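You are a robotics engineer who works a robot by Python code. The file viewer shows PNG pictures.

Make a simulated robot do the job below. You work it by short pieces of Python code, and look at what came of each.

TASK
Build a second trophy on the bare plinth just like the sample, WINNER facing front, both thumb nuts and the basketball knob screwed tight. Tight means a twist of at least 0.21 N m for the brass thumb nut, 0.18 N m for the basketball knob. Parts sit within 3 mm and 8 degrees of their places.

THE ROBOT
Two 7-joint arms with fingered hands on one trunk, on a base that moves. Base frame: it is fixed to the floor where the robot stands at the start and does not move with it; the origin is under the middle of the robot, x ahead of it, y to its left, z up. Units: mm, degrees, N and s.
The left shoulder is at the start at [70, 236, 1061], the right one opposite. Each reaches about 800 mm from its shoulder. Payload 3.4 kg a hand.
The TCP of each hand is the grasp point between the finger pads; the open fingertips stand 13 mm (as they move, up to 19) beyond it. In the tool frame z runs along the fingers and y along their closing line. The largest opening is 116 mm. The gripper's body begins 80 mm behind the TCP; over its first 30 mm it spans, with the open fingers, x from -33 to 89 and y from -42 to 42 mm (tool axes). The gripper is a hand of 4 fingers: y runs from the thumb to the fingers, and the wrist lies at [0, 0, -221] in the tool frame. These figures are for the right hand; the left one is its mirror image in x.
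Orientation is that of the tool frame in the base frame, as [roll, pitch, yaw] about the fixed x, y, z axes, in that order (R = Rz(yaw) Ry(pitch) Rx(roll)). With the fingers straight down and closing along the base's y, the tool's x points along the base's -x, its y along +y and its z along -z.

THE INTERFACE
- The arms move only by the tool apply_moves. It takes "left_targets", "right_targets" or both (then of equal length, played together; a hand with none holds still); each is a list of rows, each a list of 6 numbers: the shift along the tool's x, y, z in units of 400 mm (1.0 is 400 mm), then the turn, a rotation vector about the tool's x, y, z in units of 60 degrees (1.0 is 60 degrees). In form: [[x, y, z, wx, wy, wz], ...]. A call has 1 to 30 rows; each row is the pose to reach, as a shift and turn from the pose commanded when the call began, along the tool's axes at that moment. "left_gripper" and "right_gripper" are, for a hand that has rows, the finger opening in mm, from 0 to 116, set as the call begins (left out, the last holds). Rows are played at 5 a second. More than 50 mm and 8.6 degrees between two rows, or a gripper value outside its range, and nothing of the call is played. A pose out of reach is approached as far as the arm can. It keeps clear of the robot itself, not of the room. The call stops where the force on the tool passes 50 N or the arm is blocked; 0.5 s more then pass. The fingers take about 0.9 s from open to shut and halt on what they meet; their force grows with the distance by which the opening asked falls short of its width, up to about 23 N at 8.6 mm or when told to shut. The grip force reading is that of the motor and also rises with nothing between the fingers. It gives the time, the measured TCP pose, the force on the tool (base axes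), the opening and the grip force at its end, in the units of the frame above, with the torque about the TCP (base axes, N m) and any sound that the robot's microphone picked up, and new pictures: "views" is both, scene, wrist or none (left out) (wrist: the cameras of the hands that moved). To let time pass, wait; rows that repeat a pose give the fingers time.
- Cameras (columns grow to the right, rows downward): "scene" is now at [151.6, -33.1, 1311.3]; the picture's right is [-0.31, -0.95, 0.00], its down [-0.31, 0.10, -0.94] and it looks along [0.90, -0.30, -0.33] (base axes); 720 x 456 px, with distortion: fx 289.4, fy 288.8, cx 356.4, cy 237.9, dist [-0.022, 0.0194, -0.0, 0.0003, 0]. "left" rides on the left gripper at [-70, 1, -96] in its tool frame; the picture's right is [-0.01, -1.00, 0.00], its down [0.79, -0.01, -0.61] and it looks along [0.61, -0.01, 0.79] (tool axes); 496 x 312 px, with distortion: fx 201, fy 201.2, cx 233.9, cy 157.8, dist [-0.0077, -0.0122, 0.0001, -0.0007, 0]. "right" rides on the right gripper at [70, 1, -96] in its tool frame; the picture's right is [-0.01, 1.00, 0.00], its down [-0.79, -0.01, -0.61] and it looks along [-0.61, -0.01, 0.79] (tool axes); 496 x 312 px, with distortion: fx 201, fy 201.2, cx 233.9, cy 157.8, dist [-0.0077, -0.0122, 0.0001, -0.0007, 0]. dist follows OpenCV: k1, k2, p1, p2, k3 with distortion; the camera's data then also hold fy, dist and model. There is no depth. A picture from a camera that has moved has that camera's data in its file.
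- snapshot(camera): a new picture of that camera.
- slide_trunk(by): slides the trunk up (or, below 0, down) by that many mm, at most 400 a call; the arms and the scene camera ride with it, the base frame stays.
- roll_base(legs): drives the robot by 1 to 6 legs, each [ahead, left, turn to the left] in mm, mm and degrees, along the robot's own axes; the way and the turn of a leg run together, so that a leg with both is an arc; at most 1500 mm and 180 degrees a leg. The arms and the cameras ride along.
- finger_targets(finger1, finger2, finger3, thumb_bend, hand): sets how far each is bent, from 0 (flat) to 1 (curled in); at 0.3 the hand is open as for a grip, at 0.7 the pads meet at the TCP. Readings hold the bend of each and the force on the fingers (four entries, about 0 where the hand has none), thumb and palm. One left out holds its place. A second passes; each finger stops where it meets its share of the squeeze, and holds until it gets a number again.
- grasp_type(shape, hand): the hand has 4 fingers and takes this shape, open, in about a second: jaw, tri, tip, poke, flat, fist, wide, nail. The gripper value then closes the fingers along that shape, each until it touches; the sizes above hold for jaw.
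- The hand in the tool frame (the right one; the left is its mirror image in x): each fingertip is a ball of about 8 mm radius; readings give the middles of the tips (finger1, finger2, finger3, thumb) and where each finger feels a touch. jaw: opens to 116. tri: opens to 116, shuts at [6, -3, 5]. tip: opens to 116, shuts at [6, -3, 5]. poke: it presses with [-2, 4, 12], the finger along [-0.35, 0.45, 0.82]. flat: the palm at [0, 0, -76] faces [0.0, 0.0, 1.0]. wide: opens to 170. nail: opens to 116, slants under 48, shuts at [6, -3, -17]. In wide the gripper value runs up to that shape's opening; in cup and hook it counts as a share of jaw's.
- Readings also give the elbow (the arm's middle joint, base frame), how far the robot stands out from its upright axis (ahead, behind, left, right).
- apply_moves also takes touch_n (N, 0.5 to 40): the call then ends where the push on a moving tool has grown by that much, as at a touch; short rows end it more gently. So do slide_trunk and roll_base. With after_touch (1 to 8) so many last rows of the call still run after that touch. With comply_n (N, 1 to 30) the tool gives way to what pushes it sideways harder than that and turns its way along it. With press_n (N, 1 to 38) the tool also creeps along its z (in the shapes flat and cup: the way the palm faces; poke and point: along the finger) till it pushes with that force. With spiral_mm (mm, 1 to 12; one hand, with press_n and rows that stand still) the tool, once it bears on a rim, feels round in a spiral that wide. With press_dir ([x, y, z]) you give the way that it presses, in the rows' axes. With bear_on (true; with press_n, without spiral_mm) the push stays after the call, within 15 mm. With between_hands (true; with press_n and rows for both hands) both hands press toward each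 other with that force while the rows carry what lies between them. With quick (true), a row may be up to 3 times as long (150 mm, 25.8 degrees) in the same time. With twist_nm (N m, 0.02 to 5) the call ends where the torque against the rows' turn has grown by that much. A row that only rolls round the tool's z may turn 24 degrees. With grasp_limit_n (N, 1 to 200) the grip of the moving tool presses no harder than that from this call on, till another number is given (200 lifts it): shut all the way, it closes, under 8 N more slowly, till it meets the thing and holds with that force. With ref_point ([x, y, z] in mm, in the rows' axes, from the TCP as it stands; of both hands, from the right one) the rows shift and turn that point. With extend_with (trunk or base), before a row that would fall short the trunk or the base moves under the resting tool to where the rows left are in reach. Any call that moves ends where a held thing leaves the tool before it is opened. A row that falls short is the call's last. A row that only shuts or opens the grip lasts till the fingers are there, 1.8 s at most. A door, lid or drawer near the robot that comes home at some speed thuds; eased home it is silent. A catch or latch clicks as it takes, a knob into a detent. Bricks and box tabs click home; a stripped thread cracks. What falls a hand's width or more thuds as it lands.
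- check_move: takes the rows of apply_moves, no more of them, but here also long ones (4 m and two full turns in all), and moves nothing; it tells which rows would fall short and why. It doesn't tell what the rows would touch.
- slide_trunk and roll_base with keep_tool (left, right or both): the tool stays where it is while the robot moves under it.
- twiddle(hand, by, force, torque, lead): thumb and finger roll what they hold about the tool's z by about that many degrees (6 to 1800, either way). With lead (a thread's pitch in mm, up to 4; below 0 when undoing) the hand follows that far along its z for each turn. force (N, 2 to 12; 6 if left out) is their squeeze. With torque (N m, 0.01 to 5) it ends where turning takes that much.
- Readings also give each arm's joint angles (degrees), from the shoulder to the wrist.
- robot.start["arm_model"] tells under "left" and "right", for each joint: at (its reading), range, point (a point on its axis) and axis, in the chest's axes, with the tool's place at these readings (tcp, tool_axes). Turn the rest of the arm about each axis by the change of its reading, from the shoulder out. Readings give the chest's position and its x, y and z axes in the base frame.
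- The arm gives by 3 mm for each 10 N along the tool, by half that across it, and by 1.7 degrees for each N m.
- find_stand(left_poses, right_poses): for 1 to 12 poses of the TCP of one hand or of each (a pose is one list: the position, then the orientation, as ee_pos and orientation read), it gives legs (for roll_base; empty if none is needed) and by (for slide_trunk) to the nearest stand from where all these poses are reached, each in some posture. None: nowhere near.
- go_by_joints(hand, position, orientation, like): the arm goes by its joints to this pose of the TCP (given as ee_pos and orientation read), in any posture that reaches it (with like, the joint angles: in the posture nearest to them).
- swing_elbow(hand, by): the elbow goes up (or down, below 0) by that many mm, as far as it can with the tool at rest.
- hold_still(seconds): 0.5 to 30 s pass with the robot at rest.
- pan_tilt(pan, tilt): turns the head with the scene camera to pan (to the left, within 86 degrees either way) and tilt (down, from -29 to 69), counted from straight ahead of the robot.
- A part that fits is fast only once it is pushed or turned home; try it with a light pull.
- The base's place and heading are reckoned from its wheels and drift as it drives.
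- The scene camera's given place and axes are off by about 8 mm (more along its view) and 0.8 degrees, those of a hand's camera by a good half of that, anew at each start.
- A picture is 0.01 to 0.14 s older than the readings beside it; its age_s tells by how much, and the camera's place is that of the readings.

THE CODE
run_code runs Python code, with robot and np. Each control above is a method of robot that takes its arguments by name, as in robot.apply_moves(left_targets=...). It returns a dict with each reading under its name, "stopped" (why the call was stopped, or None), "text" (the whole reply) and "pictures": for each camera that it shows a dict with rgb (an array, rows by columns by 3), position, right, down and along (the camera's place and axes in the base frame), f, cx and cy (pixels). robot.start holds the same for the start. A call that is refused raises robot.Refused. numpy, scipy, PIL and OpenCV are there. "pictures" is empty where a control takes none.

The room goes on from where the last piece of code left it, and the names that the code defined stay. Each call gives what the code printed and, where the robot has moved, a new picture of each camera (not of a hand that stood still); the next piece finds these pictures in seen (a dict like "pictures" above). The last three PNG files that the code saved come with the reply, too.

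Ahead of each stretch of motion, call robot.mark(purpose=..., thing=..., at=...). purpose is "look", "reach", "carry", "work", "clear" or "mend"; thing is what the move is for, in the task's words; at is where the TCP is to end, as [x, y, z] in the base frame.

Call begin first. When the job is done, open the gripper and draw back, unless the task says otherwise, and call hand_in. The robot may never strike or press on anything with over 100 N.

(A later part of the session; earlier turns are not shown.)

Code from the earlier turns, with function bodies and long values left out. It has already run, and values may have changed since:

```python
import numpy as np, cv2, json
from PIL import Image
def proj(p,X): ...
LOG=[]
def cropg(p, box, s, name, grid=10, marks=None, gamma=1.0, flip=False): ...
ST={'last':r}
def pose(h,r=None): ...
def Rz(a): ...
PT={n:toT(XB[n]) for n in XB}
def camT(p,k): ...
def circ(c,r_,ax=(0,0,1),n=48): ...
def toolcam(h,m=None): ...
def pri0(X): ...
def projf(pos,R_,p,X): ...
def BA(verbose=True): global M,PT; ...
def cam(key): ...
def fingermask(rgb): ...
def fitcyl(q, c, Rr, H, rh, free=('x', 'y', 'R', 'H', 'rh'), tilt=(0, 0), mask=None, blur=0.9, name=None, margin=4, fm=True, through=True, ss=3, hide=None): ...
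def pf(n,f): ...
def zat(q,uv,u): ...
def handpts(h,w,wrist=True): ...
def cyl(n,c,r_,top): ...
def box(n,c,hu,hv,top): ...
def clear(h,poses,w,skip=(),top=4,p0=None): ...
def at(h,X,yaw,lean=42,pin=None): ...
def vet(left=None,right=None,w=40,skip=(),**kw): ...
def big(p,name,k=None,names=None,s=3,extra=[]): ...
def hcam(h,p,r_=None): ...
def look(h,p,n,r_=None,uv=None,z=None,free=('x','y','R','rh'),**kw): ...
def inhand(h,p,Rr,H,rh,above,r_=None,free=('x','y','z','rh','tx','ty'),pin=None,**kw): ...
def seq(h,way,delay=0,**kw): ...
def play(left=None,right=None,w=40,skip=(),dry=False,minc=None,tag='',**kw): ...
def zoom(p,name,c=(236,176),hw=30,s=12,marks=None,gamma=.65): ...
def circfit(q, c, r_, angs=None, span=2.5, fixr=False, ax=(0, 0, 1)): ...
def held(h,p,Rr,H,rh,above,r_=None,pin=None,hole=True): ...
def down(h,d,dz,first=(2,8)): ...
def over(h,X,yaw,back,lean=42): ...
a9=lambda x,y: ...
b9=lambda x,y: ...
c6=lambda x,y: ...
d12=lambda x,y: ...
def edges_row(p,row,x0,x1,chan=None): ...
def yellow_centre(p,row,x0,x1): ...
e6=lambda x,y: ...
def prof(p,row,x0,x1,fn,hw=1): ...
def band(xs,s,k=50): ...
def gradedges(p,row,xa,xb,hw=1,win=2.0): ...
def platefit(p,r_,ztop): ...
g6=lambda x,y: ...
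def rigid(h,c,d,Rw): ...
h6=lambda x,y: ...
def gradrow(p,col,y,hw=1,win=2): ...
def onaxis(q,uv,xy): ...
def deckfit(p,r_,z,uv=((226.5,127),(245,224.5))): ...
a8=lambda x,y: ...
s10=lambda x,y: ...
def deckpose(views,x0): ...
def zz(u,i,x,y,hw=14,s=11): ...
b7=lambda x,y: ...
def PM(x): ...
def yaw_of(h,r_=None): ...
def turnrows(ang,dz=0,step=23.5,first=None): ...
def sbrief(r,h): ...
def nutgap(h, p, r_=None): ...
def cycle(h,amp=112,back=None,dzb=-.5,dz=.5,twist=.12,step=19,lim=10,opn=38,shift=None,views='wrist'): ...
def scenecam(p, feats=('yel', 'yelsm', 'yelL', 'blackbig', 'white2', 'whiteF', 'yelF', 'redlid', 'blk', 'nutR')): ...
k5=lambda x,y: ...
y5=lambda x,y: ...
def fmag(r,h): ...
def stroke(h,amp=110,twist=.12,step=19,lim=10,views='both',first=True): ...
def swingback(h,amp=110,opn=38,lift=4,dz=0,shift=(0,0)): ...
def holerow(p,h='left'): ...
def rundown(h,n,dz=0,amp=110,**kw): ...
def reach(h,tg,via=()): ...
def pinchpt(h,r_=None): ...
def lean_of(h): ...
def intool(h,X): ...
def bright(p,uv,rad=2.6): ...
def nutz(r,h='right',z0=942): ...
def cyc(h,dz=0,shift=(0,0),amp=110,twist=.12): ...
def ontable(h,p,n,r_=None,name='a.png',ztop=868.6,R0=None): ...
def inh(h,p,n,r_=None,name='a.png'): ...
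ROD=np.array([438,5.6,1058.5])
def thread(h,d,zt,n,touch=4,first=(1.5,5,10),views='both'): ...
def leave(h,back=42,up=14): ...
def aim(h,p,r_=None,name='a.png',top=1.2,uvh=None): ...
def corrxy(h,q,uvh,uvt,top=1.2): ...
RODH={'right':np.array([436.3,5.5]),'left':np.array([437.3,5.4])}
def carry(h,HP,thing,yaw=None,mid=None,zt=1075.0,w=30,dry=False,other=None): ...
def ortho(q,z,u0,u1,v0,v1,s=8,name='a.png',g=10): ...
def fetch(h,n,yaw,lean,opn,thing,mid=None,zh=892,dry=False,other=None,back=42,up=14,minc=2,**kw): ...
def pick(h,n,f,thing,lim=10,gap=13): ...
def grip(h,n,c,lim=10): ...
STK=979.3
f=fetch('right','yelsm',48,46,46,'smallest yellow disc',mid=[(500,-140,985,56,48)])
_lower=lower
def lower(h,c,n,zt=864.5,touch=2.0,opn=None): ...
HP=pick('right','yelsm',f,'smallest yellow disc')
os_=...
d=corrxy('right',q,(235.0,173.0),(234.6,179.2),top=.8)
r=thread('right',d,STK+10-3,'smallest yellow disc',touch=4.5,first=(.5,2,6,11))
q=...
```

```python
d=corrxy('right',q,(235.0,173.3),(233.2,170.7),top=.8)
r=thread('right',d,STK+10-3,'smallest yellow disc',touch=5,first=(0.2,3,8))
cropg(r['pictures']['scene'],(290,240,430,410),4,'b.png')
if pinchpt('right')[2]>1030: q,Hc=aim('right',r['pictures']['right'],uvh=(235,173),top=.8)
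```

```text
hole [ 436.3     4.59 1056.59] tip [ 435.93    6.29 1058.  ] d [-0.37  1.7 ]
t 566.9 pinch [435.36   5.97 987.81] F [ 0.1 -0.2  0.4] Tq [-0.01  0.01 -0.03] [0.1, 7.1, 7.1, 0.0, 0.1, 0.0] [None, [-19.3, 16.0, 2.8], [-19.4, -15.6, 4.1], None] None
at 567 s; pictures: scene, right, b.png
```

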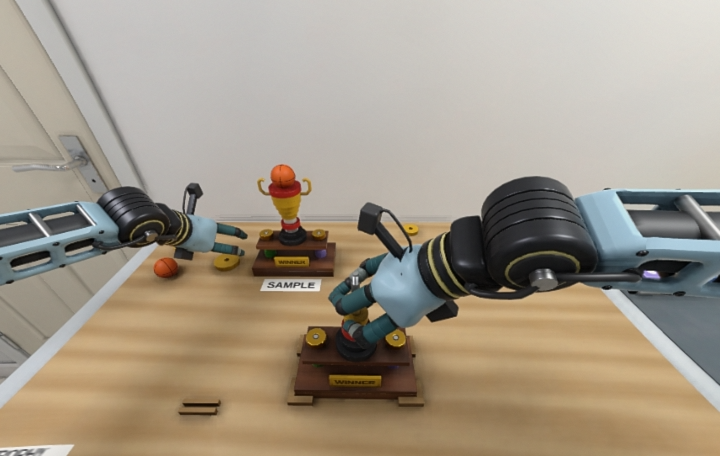

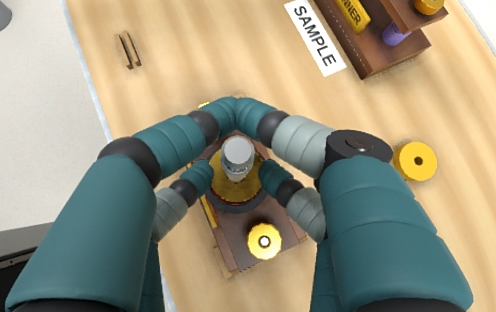

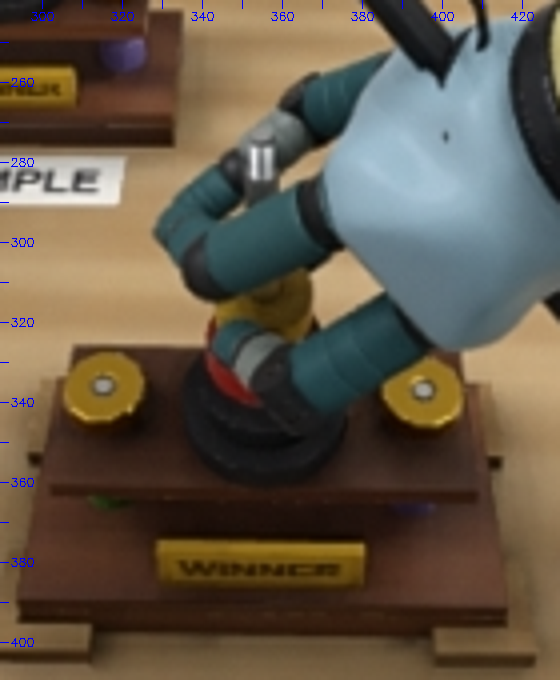

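```python
STK=990; cyl('stack5',ROD,16,STK)
f=fetch('right','yelF',20,49,54,'second yellow disc',mid=[(500,-95,1005,50,47),(660,-130,975,30,48)])
```

```text
at grasp [('yel', (82.0, 0, [-19.0, -50.0, -48.0])), ('sample', (135.2, 0, [-19.0, -55.0, -40.0])), ('sample2', (146.8, 0, [19.0, -55.0, -40.0]))] after leaving [('rod', (17.3, 0, [19.0, -35.0, 5.0])), ('yelF', (19.3, 11, [-19.0, -35.0, 5.0])), ('table', (25.7, 11, [-19.0, -35.0, 5.0]))]
right clear [('stack5', (8.1, 0, [-19.0, 35.0, 5.0])), ('stack4', (12.9, 0, [-19.0, 35.0, 5.0])), ('stack3', (15.3, 0, [-19.0, 35.0, 5.0]))]
15 rows; hands apart 246 ['every row is in reach']
t 571.4 stopped: None
  right T [ 821.81 -125.3   906.4 ] z [0.707, 0.264, -0.656] w 54.2 gf 0.1 F [ 0.55 -0.32  0.7 ] Tq [0.03 0.   0.01] ff [0.0, 0.0, 0.1, 0.0, 0.1, 0.0]
   tips [[19.7, 35.2, 4.8], [-19.4, 34.6, 5.0], [-18.4, -35.0, 4.9], [19.3, -35.0, 4.7]] q [96.4, 20.2, -107.1, 50.8, -87.0, 34.0, -74.7]
   ["right joints allow a turn about the tool's z of: [250.0, -90.0]"]
yelF c [ 811.63 -128.86  868.6 ] R 19.78 H 10.40 rh 5.47 tx 0.00 ty 0.00 b 0.51 rms 10.41
  circfit [ 811.67 -128.81  868.6 ] 19.86 0.07
pinch [ 813.6  -128.15  888.78]
at 571 s; pictures: scene, right, a.png, b.png
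```

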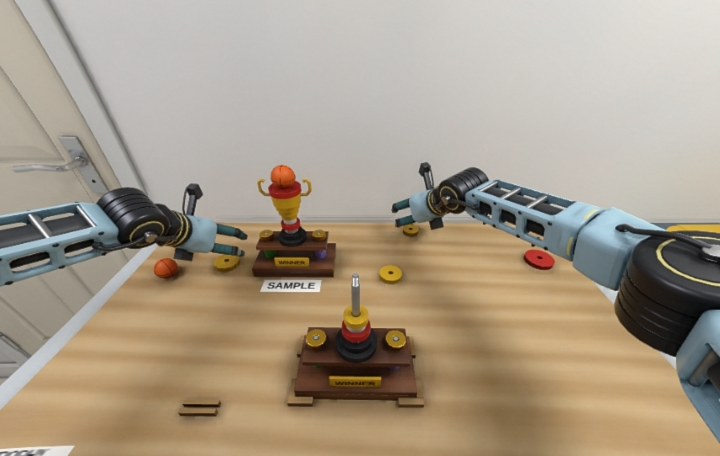

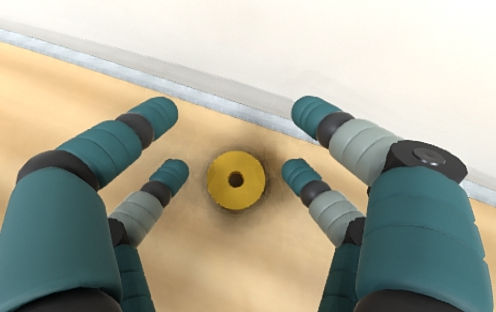

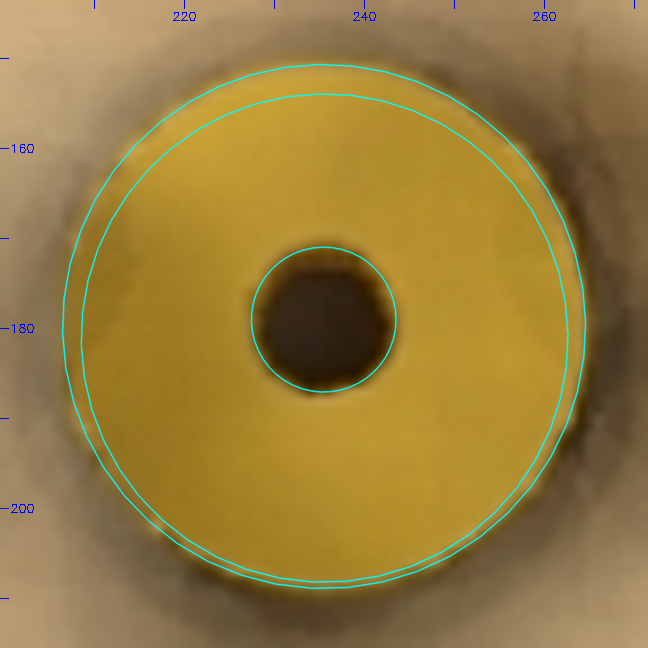

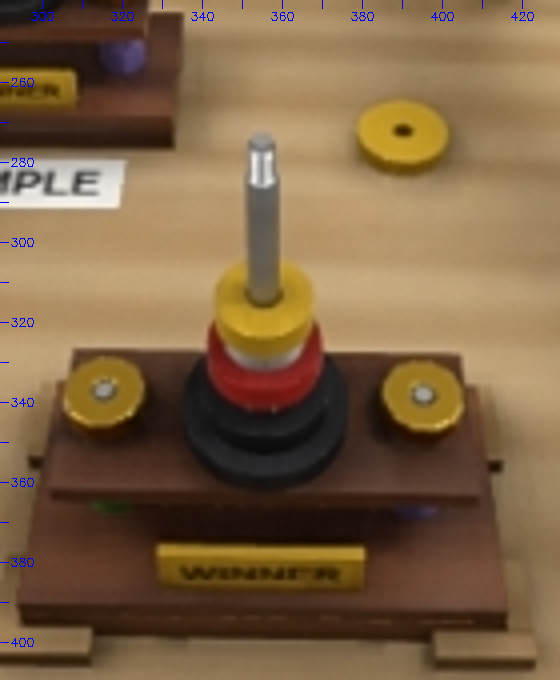

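```python
HP=pick('right','yelF',f,'second yellow disc')
if HP is not None and min(ST['last']['right_finger forces'][1:3])>6:
    os_.replace('a.png','c.png')
    r=carry('right',HP,'second yellow disc',mid=[(635,-75,1010,42)],w=40)
    q,Hc=aim('right',r['pictures']['right'],top=.8)
```

```text
t 573.3 pinch [ 810.46 -126.93  866.78] F [0.3 0.  0.1] [0.1, 0.7, 0.0, 0.0, 0.1, 0.1] [None, [-23.4, 37.6, 13.8], None, None] stopped in row 5 (right hand): the force
disc rel pinch [-1.01 -0.65  1.82] R 19.68
F [ 0.1 -0.7  0.3] [0.0, 10.1, 9.0, 0.0, 0.1, 0.0] [None, [-19.4, 21.3, 4.8], [-17.6, -18.4, 4.9], None]
hole [ 809.68 -131.04  868.98] r 5.56 e 0.10 rel pinch [-1.27 -0.77  1.  ] uv (np.float64(236.63817992712492), np.float64(173.94193146709955))
right clear [('rod', (17.2, 14, [-19.0, 28.0, 5.0])), ('stack5', (76.1, 14, [-19.0, 28.0, 5.0])), ('yel', (85.8, 0, [-19.0, -48.0, -47.0]))]
15 rows; hands apart 243 ['every row is in reach']
t 582.5 stopped: None
  right T [ 437.17   17.87 1091.7 ] z [0.302, 0.689, -0.659] w 7.6 gf 10.2 F [-0.06 -0.13 -1.  ] Tq [-0.01  0.02  0.01] ff [0.0, 9.1, 9.0, 0.0, 0.0, 0.1]
   tips [[19.1, 6.6, 3.8], [-19.0, 26.2, 3.8], [-19.0, -23.1, 4.5], [18.8, -3.0, 4.0]] q [123.8, 48.7, -89.2, 124.4, -68.2, 50.9, -74.4]
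   ["right joints allow a turn about the tool's z of: [290.0, -100.0]"]
hole [ 433.77    8.43 1074.91] pinch [ 433.58    9.89 1074.11] aligned tip would be at [236.49 176.98]
at 583 s; pictures: scene, right, c.png, a.png
```

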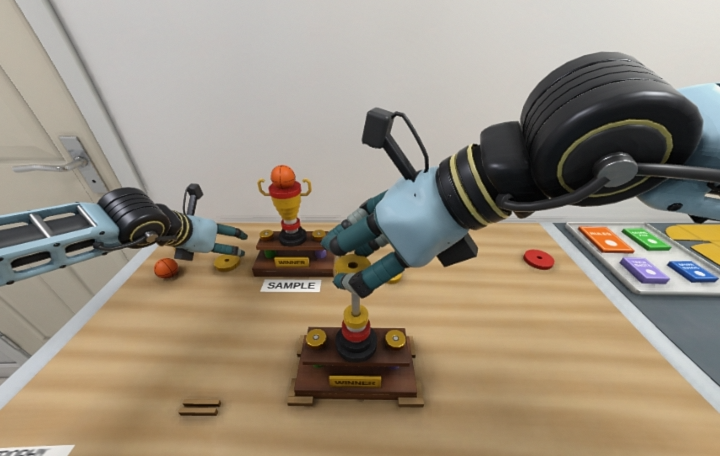

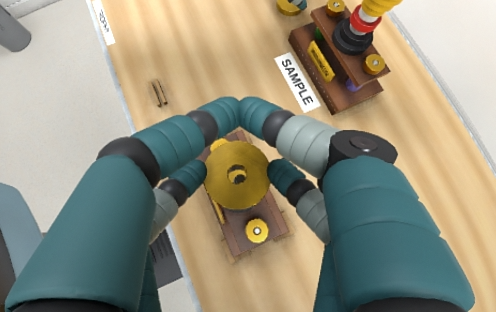

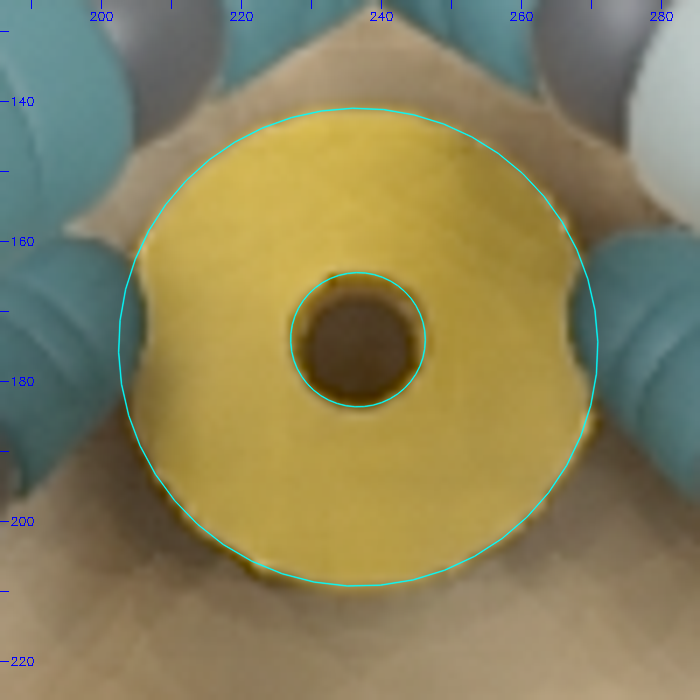

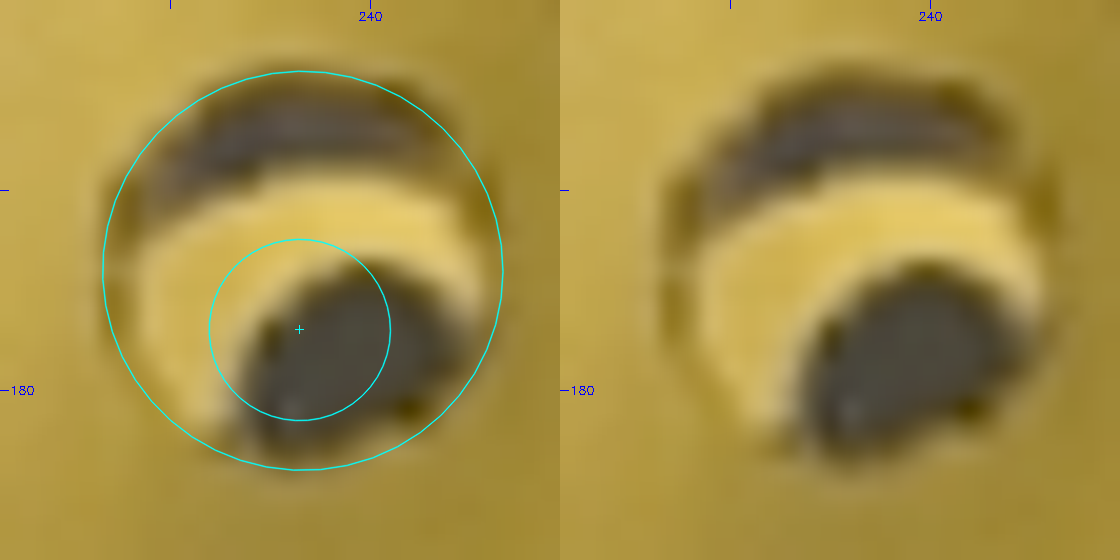

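```python
d=corrxy('right',q,(236.5,173.6),(237.5,178.8),top=.8)
r=thread('right',d,STK+10-3.5,'second yellow disc',touch=4.5,first=(.5,2,6,11))
cropg(r['pictures']['scene'],(290,240,430,410),4,'b.png')
if pinchpt('right')[2]>1030: q,Hc=aim('right',r['pictures']['right'],uvh=(236.5,173.6),top=.8)
```

```text
hole [ 433.78    8.65 1074.91] tip [ 433.88    7.06 1058.  ] d [ 0.11 -1.58]
t 586.7 pinch [435.01   8.59 996.93] F [ 0.6 -0.4  0.3] Tq [-0.02  0.   -0.02] [0.0, 7.6, 7.1, 0.0, 0.1, 0.1] [None, [-19.4, 21.0, 3.8], [-18.7, -18.1, 3.5], None] None
at 587 s; pictures: scene, right, b.png
```

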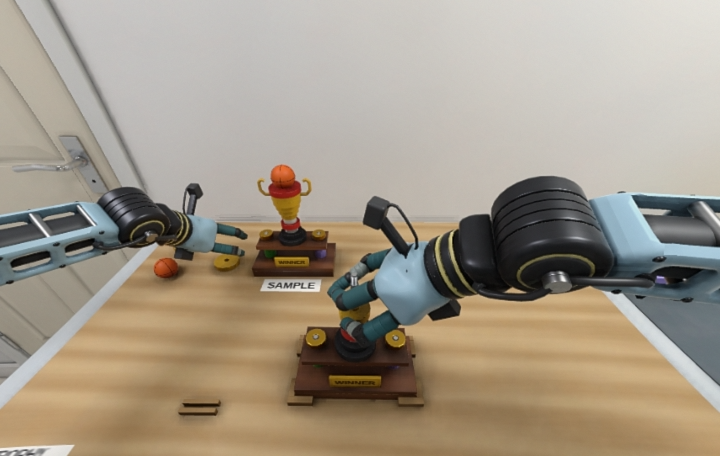

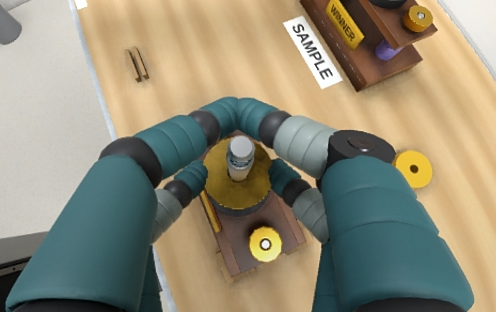

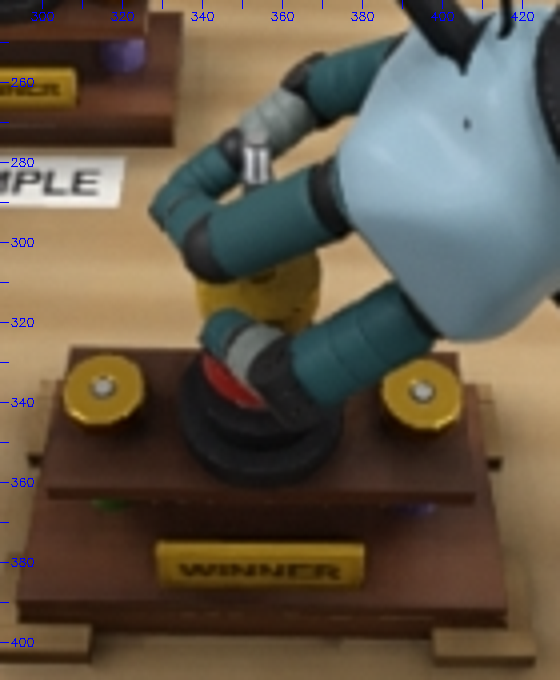

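```python
STK=998.5; cyl('stack6',ROD,20,STK)
f=fetch('right','yel',42,46,60,'third yellow disc',mid=[(500,-90,1005,56,48),(600,-85,965,45,46)],back=46)
qs=camT(ST['last']['pictures']['scene'],'S')
cropg(ST['last']['pictures']['scene'],(320,260,390,370),8,'b.png',marks=[proj(qs,circ([438,5.6,925.3+10.4*k],R_)) for k,R_ in((1,29),(2,22),(4,18.8),(7,19.8))]+[proj(qs,circ([438,5.6,1058.5],3))]); None
```

```text
at grasp [('sample', (66.6, 0, [19.0, -38.0, 5.0])), ('sample2', (77.3, 0, [19.0, -38.0, 5.0])), ('blockBR', (85.4, 0, [-19.0, -56.0, -41.0]))] after leaving [('yel', (18.8, 7, [-19.0, 38.0, 5.0])), ('rod', (21.9, 0, [19.0, -38.0, 5.0])), ('table', (25.7, 7, [-19.0, -38.0, 5.0]))]
right clear [('stack6', (5.8, 0, [-19.0, 38.0, 5.0])), ('stack5', (11.0, 0, [-19.0, 38.0, 5.0])), ('stack4', (19.1, 0, [-19.0, 38.0, 5.0]))]
11 rows; hands apart 243 ['every row is in reach']
t 590.6 stopped: None
  right T [655.29 -56.68 907.1 ] z [0.532, 0.487, -0.692] w 59.9 gf 0.1 F [ 0.   0.  -0.2] Tq [0.02 0.02 0.  ] ff [0.0, 0.1, 0.0, 0.1, 0.0, 0.1]
   tips [[19.4, 38.4, 4.9], [-19.5, 37.8, 5.3], [-19.1, -37.5, 5.7], [18.9, -38.1, 5.0]] q [103.4, 40.6, -107.6, 97.9, -96.7, 35.5, -68.2]
   ["right joints allow a turn about the tool's z of: [240.0, -100.0]"]
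yel c [646.11 -64.08 868.6 ] R 23.33 H 10.40 rh 5.58 tx 0.00 ty 0.00 b 0.67 rms 9.91
  circfit [646.21 -64.21 868.6 ] 23.22 0.1
pinch [648.18 -63.05 889.93]
at 591 s; pictures: scene, right, a.png, b.png
```

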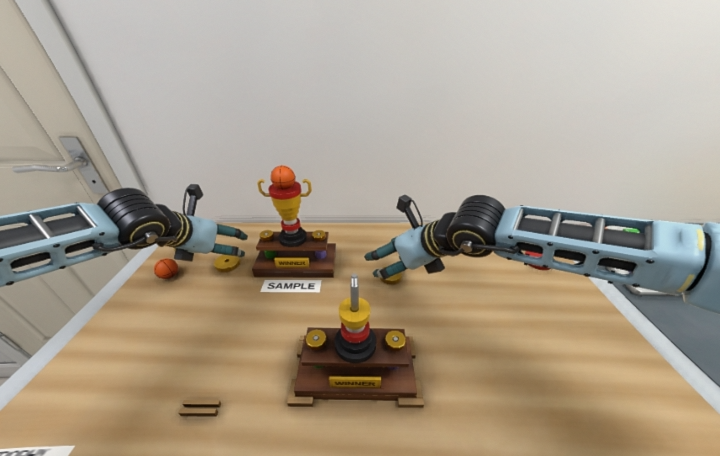

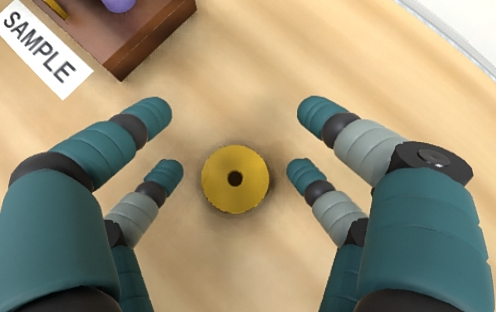

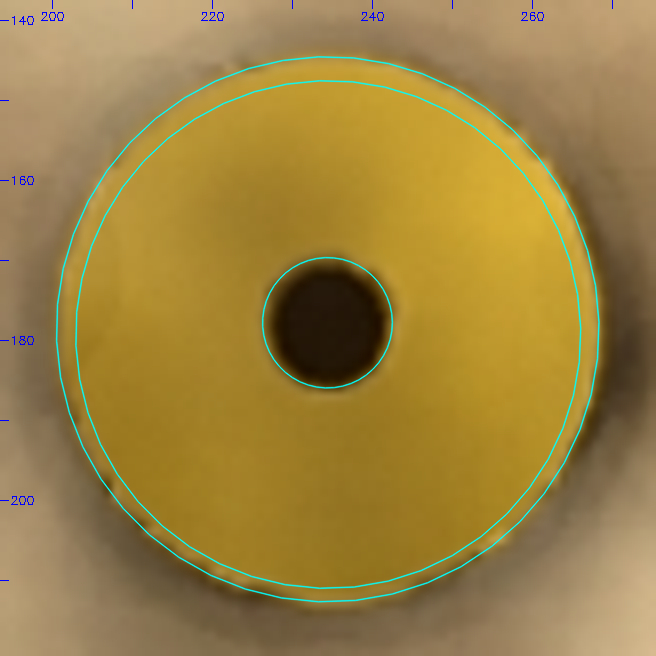

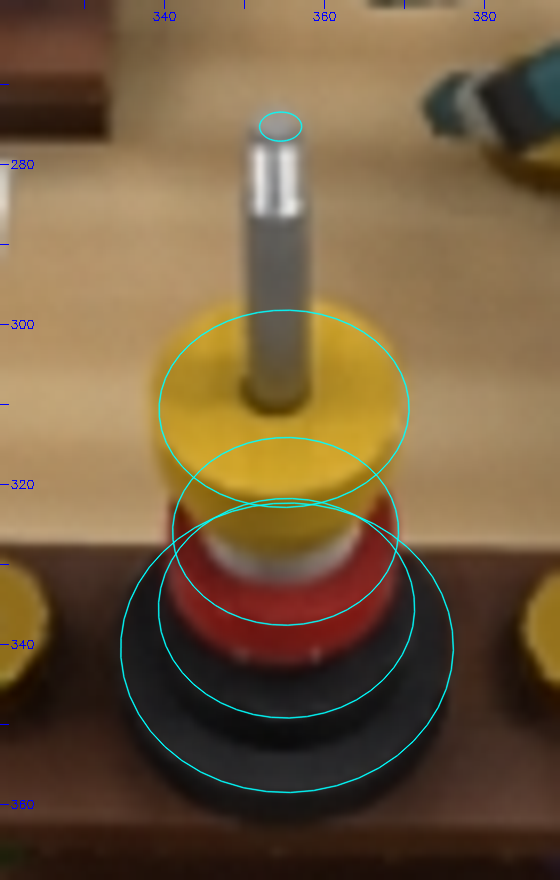

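```python
STK=999.5
pl=robot.snapshot(camera='left')['pictures']['left']
fL=ontable('left',pl,'yelL',name='b.png'); print(pinchpt('left'))
HP=pick('right','yel',f,'third yellow disc'); os_.replace('a.png','c.png')
HPL=pick('left','yelL',fL,'largest yellow disc')
```

```text
Traceback (most recent call last):
  File "code151", line 4, in <module>
    fL=ontable('left',pl,'yelL',name='b.png'); print(pinchpt('left'))
  File "code109", line 5, in ontable
    q=hcam(h,p,r_); R0=R0 or RAD[n]
  File "code19", line 4, in hcam
    t=toolcam(h); pp,R_=pose(h,r_); q=dict(p); q['position']=pp+R_@t['position']; q['right'],q['down'],q['along']=(R_@Rc(t)).T; return q
  File "code14", line 23, in toolcam
    q=dict(L if h=='left' else R); q['position']=pos; q['right'],q['down'],q['along']=R_.T
TypeError: unhashable type: 'numpy.ndarray'
at 591 s; pictures: none, as the robot has not moved
```

```python
L=dict(pl)
fL=ontable('left',pl,'yelL',name='b.png'); print(pinchpt('left'))
assert np.linalg.norm(fL['c'][:2]-PT['yelL'][:2])<5
HP=pick('right','yel',f,'third yellow disc'); os_.replace('a.png','c.png')
HPL=pick('left','yelL',fL,'largest yellow disc')
```

```text
yelL c [685.15 297.29 868.6 ] R 26.64 H 10.40 rh 5.12 tx 0.00 ty 0.00 b 1.02 rms 10.43
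  circfit [685.24 297.3  868.6 ] 26.78 0.09
[685.4  301.21 893.  ]
t 592.7 pinch [647.22 -63.87 867.53] F [-0.  -0.2 -0.1] [0.0, 0.0, 0.1, 0.0, 0.1, 0.0] None stopped in row 5 (right hand): the force
disc rel pinch [-1.35  0.12  1.07] R 23.31
F [0.1 0.1 1.2] [0.0, 9.5, 8.2, 0.0, 0.0, 0.0] [None, [-18.9, 25.6, 5.6], [-19.4, -22.0, 4.0], None]
hole [645.47 -64.68 868.33] r 5.65 e 0.08 rel pinch [-0.57 -1.09  1.  ] uv (np.float64(237.20924142414768), np.float64(172.80549643784917))
t 600.0 pinch [684.67 298.4  867.1 ] F [ 0.2 -0.5  0.4] [0.1, 0.4, 0.0, 0.0, 0.0, 0.0] [None, [23.1, 44.7, 12.9], None, None] stopped in row 5 (left hand): the force 
disc rel pinch [-0.06 -0.08  1.5 ] R 26.77
F [-0.  -0.5 -0.6] [0.0, 8.5, 8.4, 0.0, 0.1, 0.0] [None, [18.2, 26.9, 3.9], [18.0, -25.5, 5.1], None]
hole [684.39 299.5  868.21] r 5.19 e 0.11 rel pinch [-0.56  0.9   1.  ] uv (np.float64(235.99874784322327), np.float64(176.5565695426694))
at 605 s; pictures: scene, right, left, b.png, c.png, a.png
```

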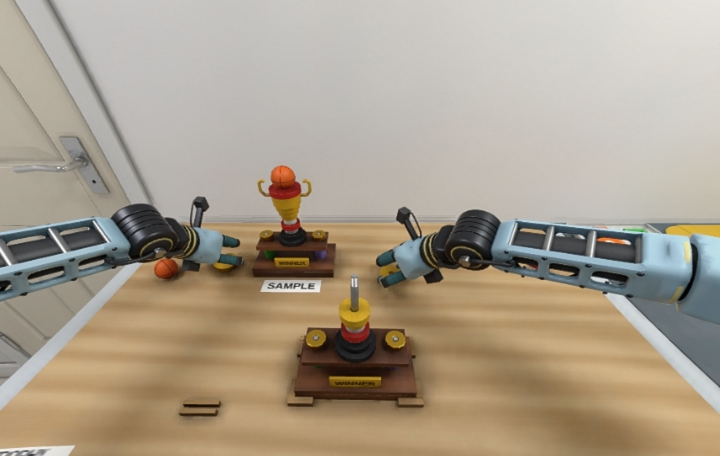

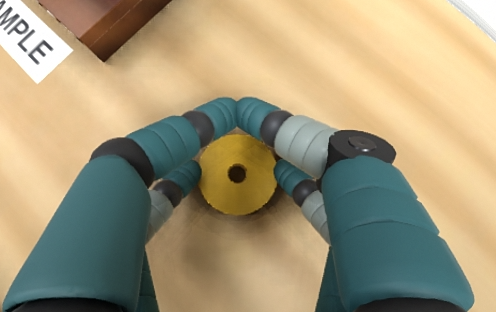

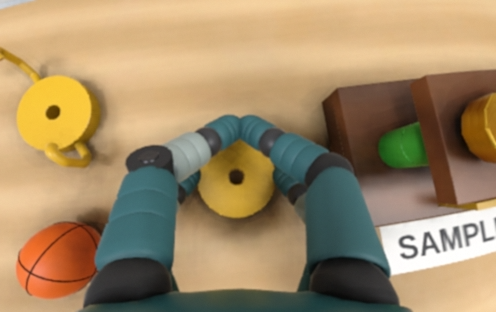

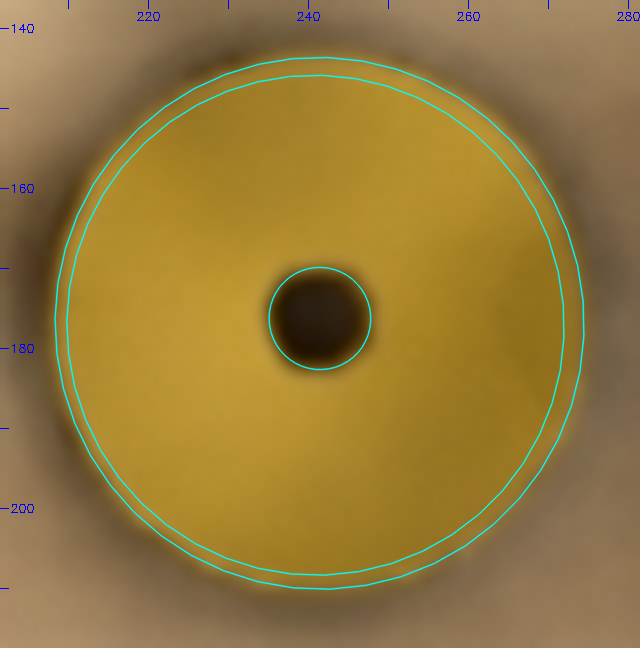

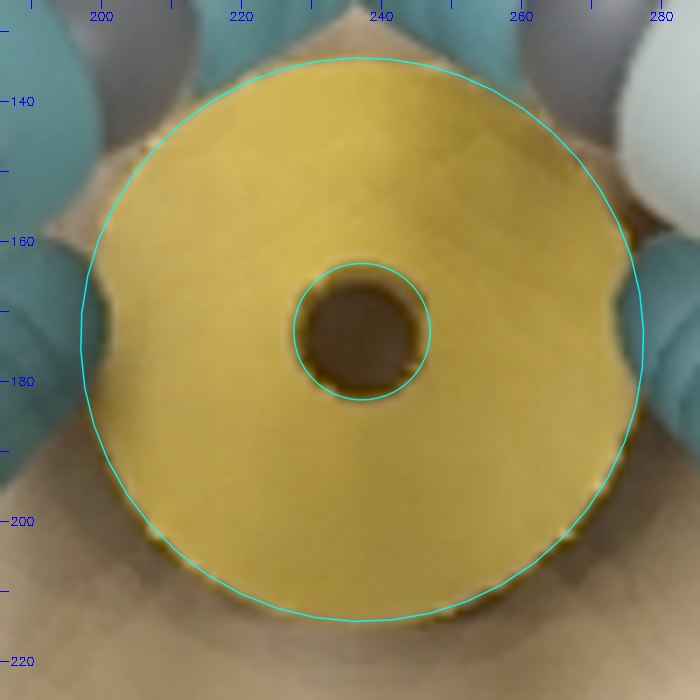

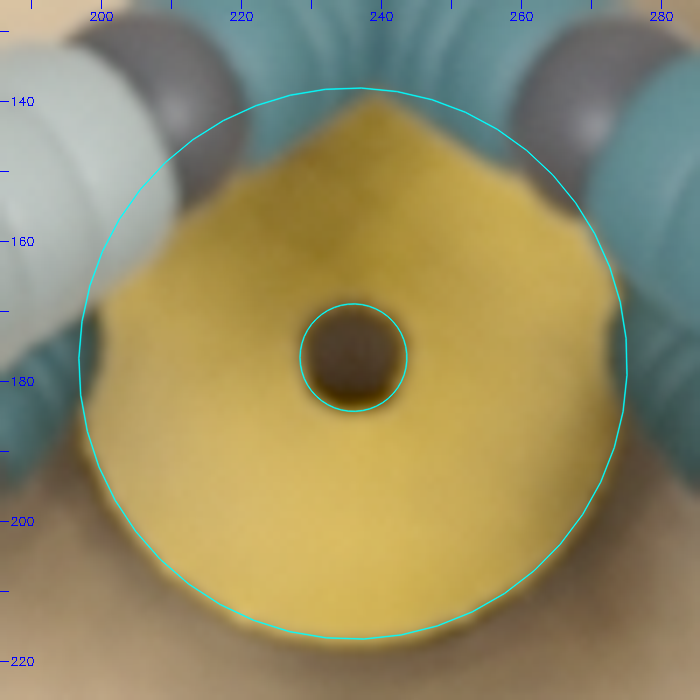

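```python
PH1=(pl,[x for t,x in LOG if x.get('time_s') and abs(x['time_s']-590.6)<.2][0]); PH2=(ST['last']['pictures']['left'],ST['last'])
h='left'; pn=pinchpt(h); y0=yaw_of(h); ln=lean_of(h); R0l=pose(h)[1]
def PL(X,y): R_=Rz(y-y0)@R0l; return (np.array(X,float)-R_@HPL,R_)
SL=seq(h,[PL(pn+[-2,0,26],y0),PL([600,285,975],-22),PL([478,165,1072],-58)],n=13)
print(clear('left',SL,52,top=4,skip=('table',)))
r=carry('right',HP,'third yellow disc',mid=[(560,-55,1000,54)],w=52,other={'left':SL})
q,Hc=aim('right',r['pictures']['right'],top=1.)
```

```text
[('sample2', (14.6, 0, [-19.0, -54.0, -40.0])), ('sample', (18.6, 0, [19.0, -51.0, -33.0])), ('ball', (18.7, 0, [19.0, 54.0, -40.0])), ('sample4', (39.4, 0, [-19.0, -54.0, -40.0]))]
left clear [('sample2', (14.6, 0, [-19.0, -54.0, -40.0])), ('sample', (18.6, 0, [19.0, -51.0, -33.0])), ('ball', (18.7, 0, [19.0, 54.0, -40.0]))]
right clear [('rod', (21.5, 8, [-19.0, -34.0, 5.0])), ('stack6', (54.1, 4, [-19.0, -54.0, -40.0])), ('stack5', (62.0, 4, [-19.0, -54.0, -40.0]))]
13 rows; hands apart 73 ['every row is in reach']
t 608.8 stopped: None
  left T [ 480.33  155.44 1090.3 ] z [0.356, -0.592, -0.723] w 16.3 gf 10.8 F [0.43 0.27 1.3 ] Tq [-0.    0.04 -0.01] ff [0.0, 8.3, 8.3, 0.0, 0.0, 0.1]
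   tips [[-18.8, 5.8, 3.4], [19.5, 32.3, 4.0], [19.9, -31.8, 4.7], [-18.7, -5.9, 4.8]] q [135.6, 72.1, -103.9, 119.8, -56.5, 65.2, -97.9]
  right T [ 439.36   14.64 1091.3 ] z [0.292, 0.659, -0.693] w 13.3 gf 10.4 F [-0.12  0.6   0.6 ] Tq [0.01 0.04 0.  ] ff [0.1, 8.5, 8.5, 0.0, 0.1, 0.0]
   tips [[18.4, 5.8, 3.2], [-18.7, 30.8, 4.4], [-19.0, -26.9, 4.1], [19.0, -4.5, 3.9]] q [123.3, 47.3, -88.2, 122.5, -67.6, 54.3, -74.8]
   ["left joints allow a turn about the tool's z of: [70.0, -280.0]", "right joints allow a turn about the tool's z of: [290.0, -100.0]"]
hole [ 436.24    4.93 1075.14] pinch [ 435.48    5.89 1074.14] aligned tip would be at [236.89 174.81]
at 609 s; pictures: scene, right, left, a.png
```

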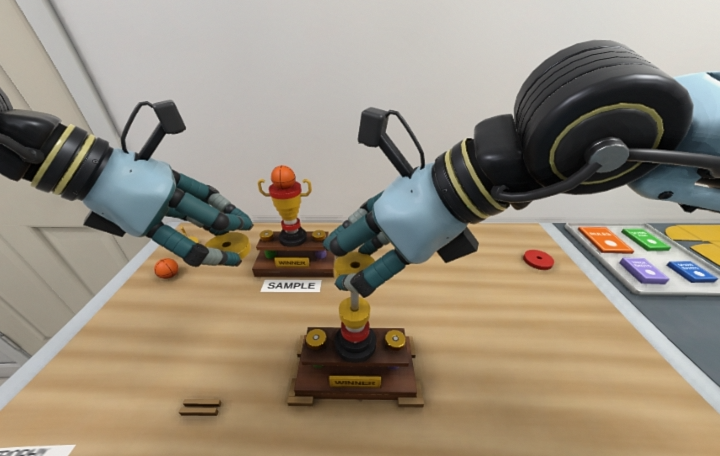

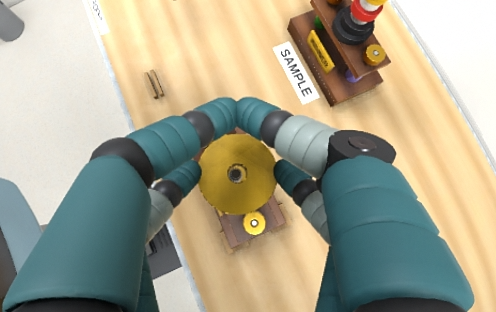

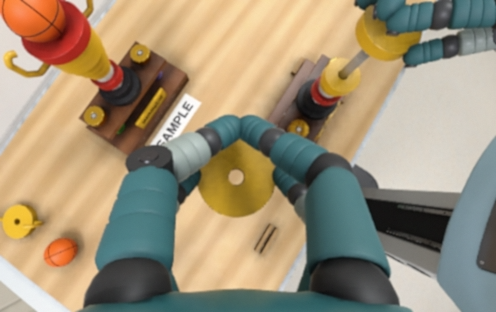

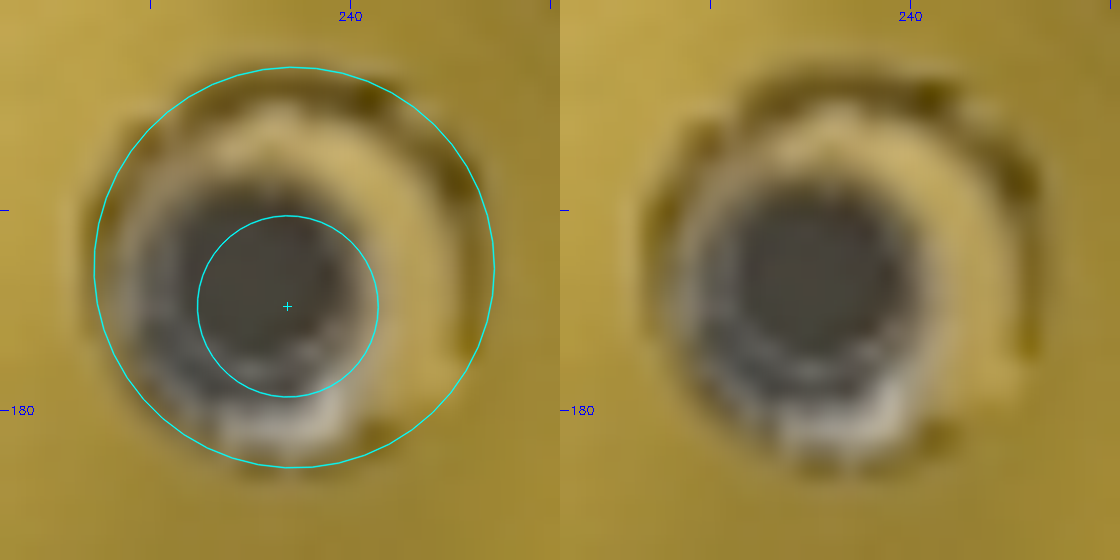

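```python
d=corrxy('right',q,(236.6,172.9),(233.9,173.2),top=1.)
r=thread('right',d,STK+9.6-3,'third yellow disc',touch=4.5,first=(.5,2,6,11))
cropg(r['pictures']['scene'],(290,240,430,410),4,'b.png')
if pinchpt('right')[2]>1030: q,Hc=aim('right',r['pictures']['right'],uvh=(236.6,172.9),top=1.)
```

```text
hole [ 435.9     5.02 1075.14] tip [ 434.87    6.71 1058.  ] d [-1.03  1.69]
t 613.0 pinch [ 435.68    7.89 1006.64] F [-0.5 -1.4 -0.6] Tq [ 0.01 -0.02  0.05] [0.1, 7.7, 7.1, 0.1, 0.0, 0.0] [None, [-19.4, 24.1, 3.1], [-18.7, -21.0, 3.8], None] stopped in row 9 (right hand): the force on the tool changed by as much as was asked; the commanded pose now lies on the row's line, as far along as the tool got
at 613 s; pictures: scene, right, left, b.png
```

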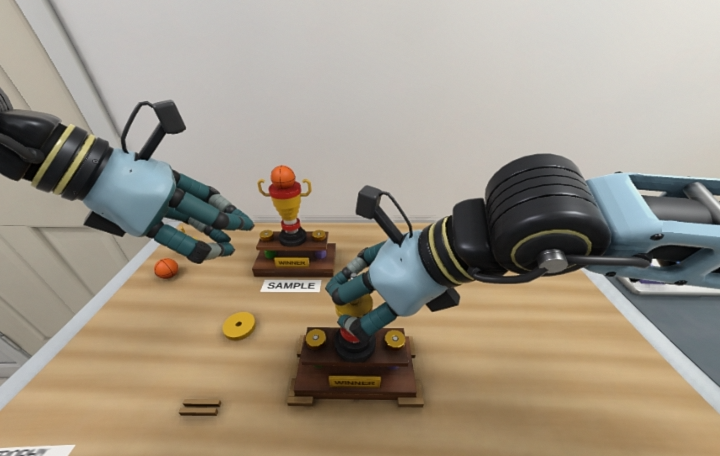

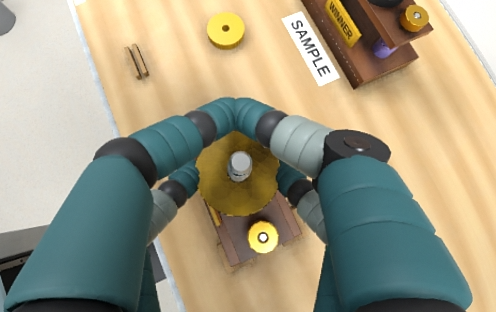

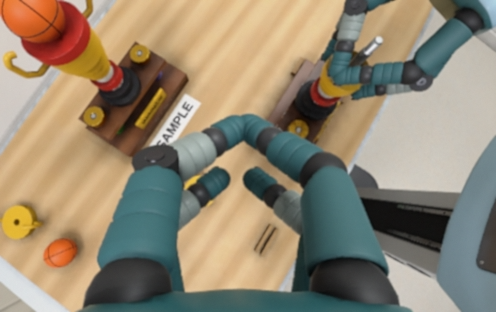

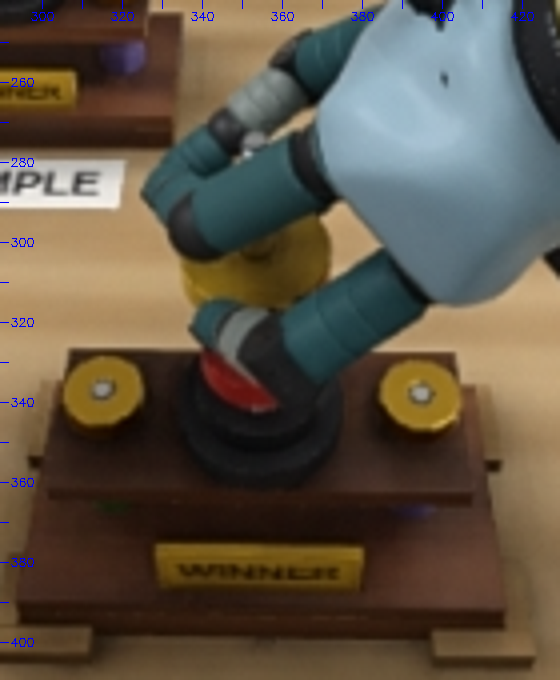

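```python
print(ST['last']['text'])
rp=LOG[-2][1]; print(rp['left_touch'],rp['left_fingertips'],rp['left_bend'],rp['left_finger forces'])
Image.fromarray(np.hstack([zoom(PH2[0],None,(236,176),55,5),zoom(rp['pictures']['left'],None,(236,176),55,5)])).save('a.png')
cropg(rp['pictures']['scene'],(170,200,270,280),9,'b.png')
cropg(ST['last']['pictures']['scene'],(205,295,275,355),10,'c.png'); None
```

```text
time_s: 613.0
left_ee_pos: [802.5, 13.7, 1090.3]
left_orientation: [-179.0, 43.7, 101.5]
left_wrist_force: [0.5, -0.2, 0.2]
left_ft_torque: [0.0, 0.03, -0.02]
left_width: 3.6
left_grasp_force: 10.0
left_shape: jaw
left_bend: [0.73, 0.68, 0.69, 0.7]
left_finger forces: [0.0, 0.0, 0.0, 0.0, 0.0, 0.1]
left_fingertips: [[-18.6, 1.3, 2.7], [19.1, 12.1, 1.0], [18.8, -10.7, 0.7], [-17.6, -6.1, 5.2]]
left_joint angles: [135.5, 72.1, -103.8, 119.7, -56.4, 65.2, -98.0]
left_elbow: [656.6, 423.3, 1137.6]
right_ee_pos: [715.0, -101.0, 1023.8]
right_orientation: [-180.0, -46.1, 45.2]
right_wrist_force: [-1.0, -1.1, -0.6]
right_ft_torque: [0.0, -0.02, 0.05]
right_width: 9.8
right_grasp_force: 10.6
right_shape: jaw
right_bend: [0.72, 0.58, 0.59, 0.7]
right_finger forces: [0.1, 7.7, 7.1, 0.1, 0.0, 0.0]
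right_fingertips: [[19.6, 4.8, 3.6], [-19.1, 26.2, 4.5], [-18.6, -23.8, 3.8], [18.8, -3.3, 3.7]]
right_touch: [-, [-19.4, 24.1, 3.1], [-18.7, -21.0, 3.8], -]
right_joint angles: [117.8, 49.0, -93.9, 129.7, -79.4, 47.3, -70.1]
right_elbow: [423.7, -464.8, 1157.8]
right joints allow a turn about the tool's z of: [310.0, -100.0]
trunk travel left (down, up): [-573.0, 367.0]
robot x, y, heading: [342.9, 22.9, -20.8]
stands out: [473.0, 263.0, 556.0, 486.0]
chest position: [345.1, 23.6, 1066.4]
chest axes: [[0.9344, -0.3563, -0.0022], [0.3563, 0.9344, -0.0003], [0.0022, -0.0005, 1.0]]
head pan, tilt: [0.0, 36.1]
heard: thud
stopped in row 9 (right hand): the force on the tool changed by as much as was asked; the commanded pose now lies on the row's line, as far along as the tool got
[None, [19.3, 27.2, 4.5], [18.6, -25.6, 5.0], None] [[-18.8, 5.8, 3.4], [19.5, 32.3, 4.0], [19.9, -31.8, 4.7], [-18.7, -5.9, 4.8]] [0.72, 0.53, 0.54, 0.72] [0.0, 8.3, 8.3, 0.0, 0.0, 0.1]
at 613 s; pictures: a.png, b.png, c.png
```

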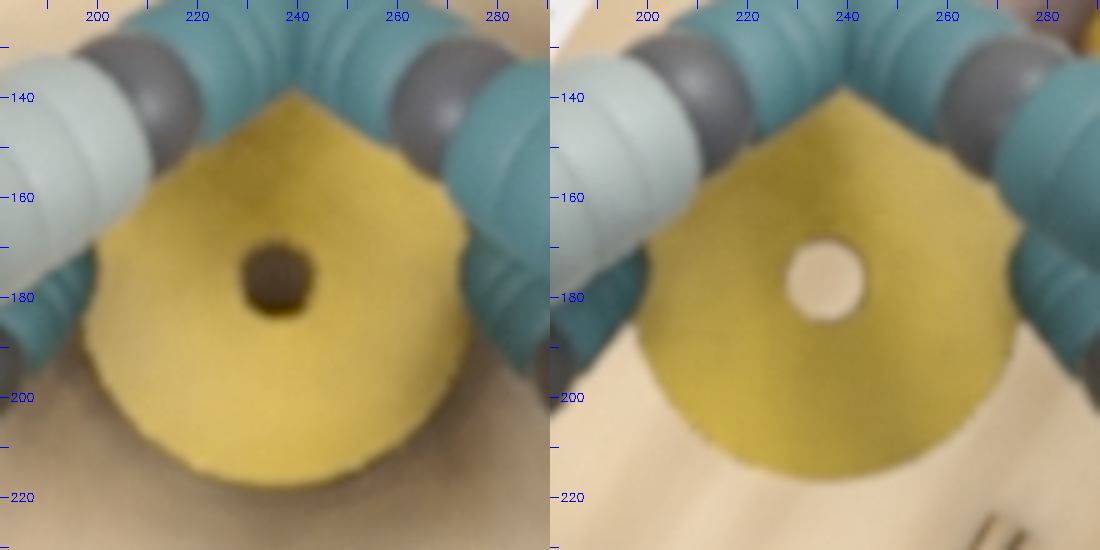

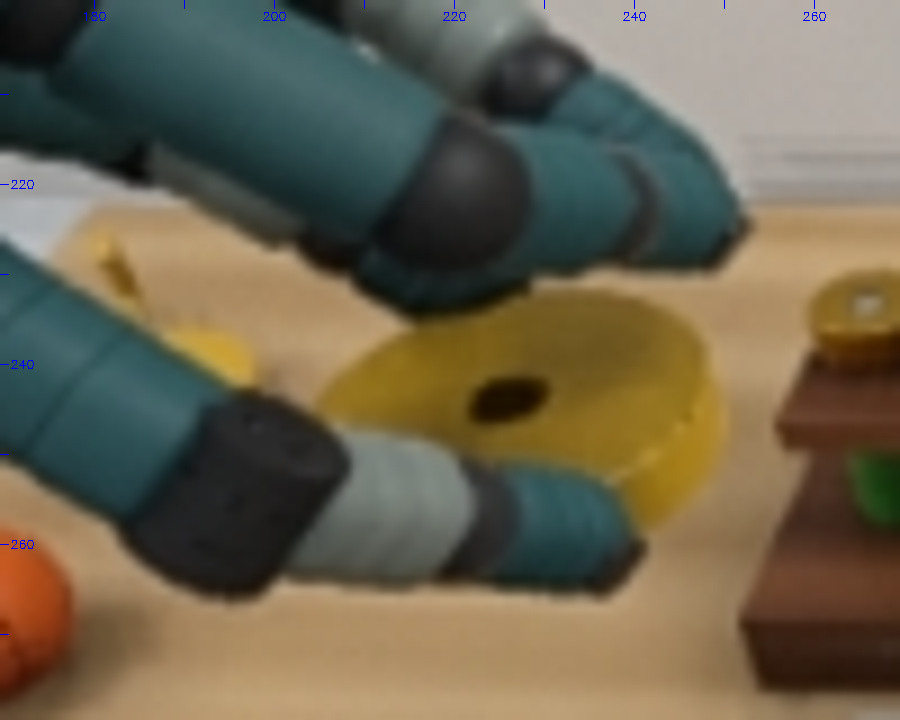

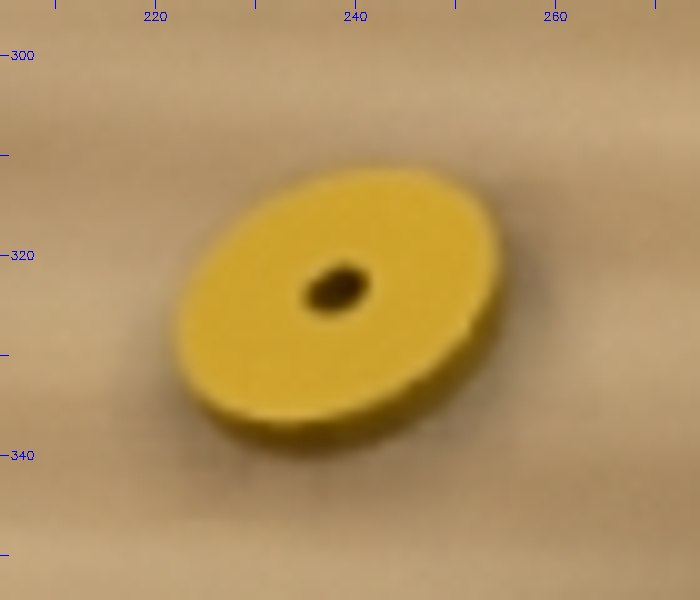

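```python
pL=LOG[-2][1]['pictures']['left']; pS=ST['last']['pictures']['scene']
a=cropg(pL,(0,0,190,165),5,None,gamma=.8); b=cropg(pL,(270,0,460,165),5,None,gamma=.8)
Image.fromarray(np.hstack([a,b])).save('a.png')
r590=[x for t,x in LOG if x.get('time_s') and abs(x['time_s']-590.6)<.2][0]
a=cropg(r590['pictures']['scene'],(250,160,320,260),9,None,gamma=.8); b=cropg(r590['pictures']['scene'],(320,268,390,368),9,None,gamma=.8)
Image.fromarray(np.hstack([a,b])).save('b.png')
r540=[x for t,x in LOG if x.get('time_s') and abs(x['time_s']-540.6)<.2][0]
cropg(r540['pictures']['right'],(290,0,420,110),8,'c.png',gamma=.8); None
```

```text
at 613 s; pictures: a.png, b.png, c.png
```

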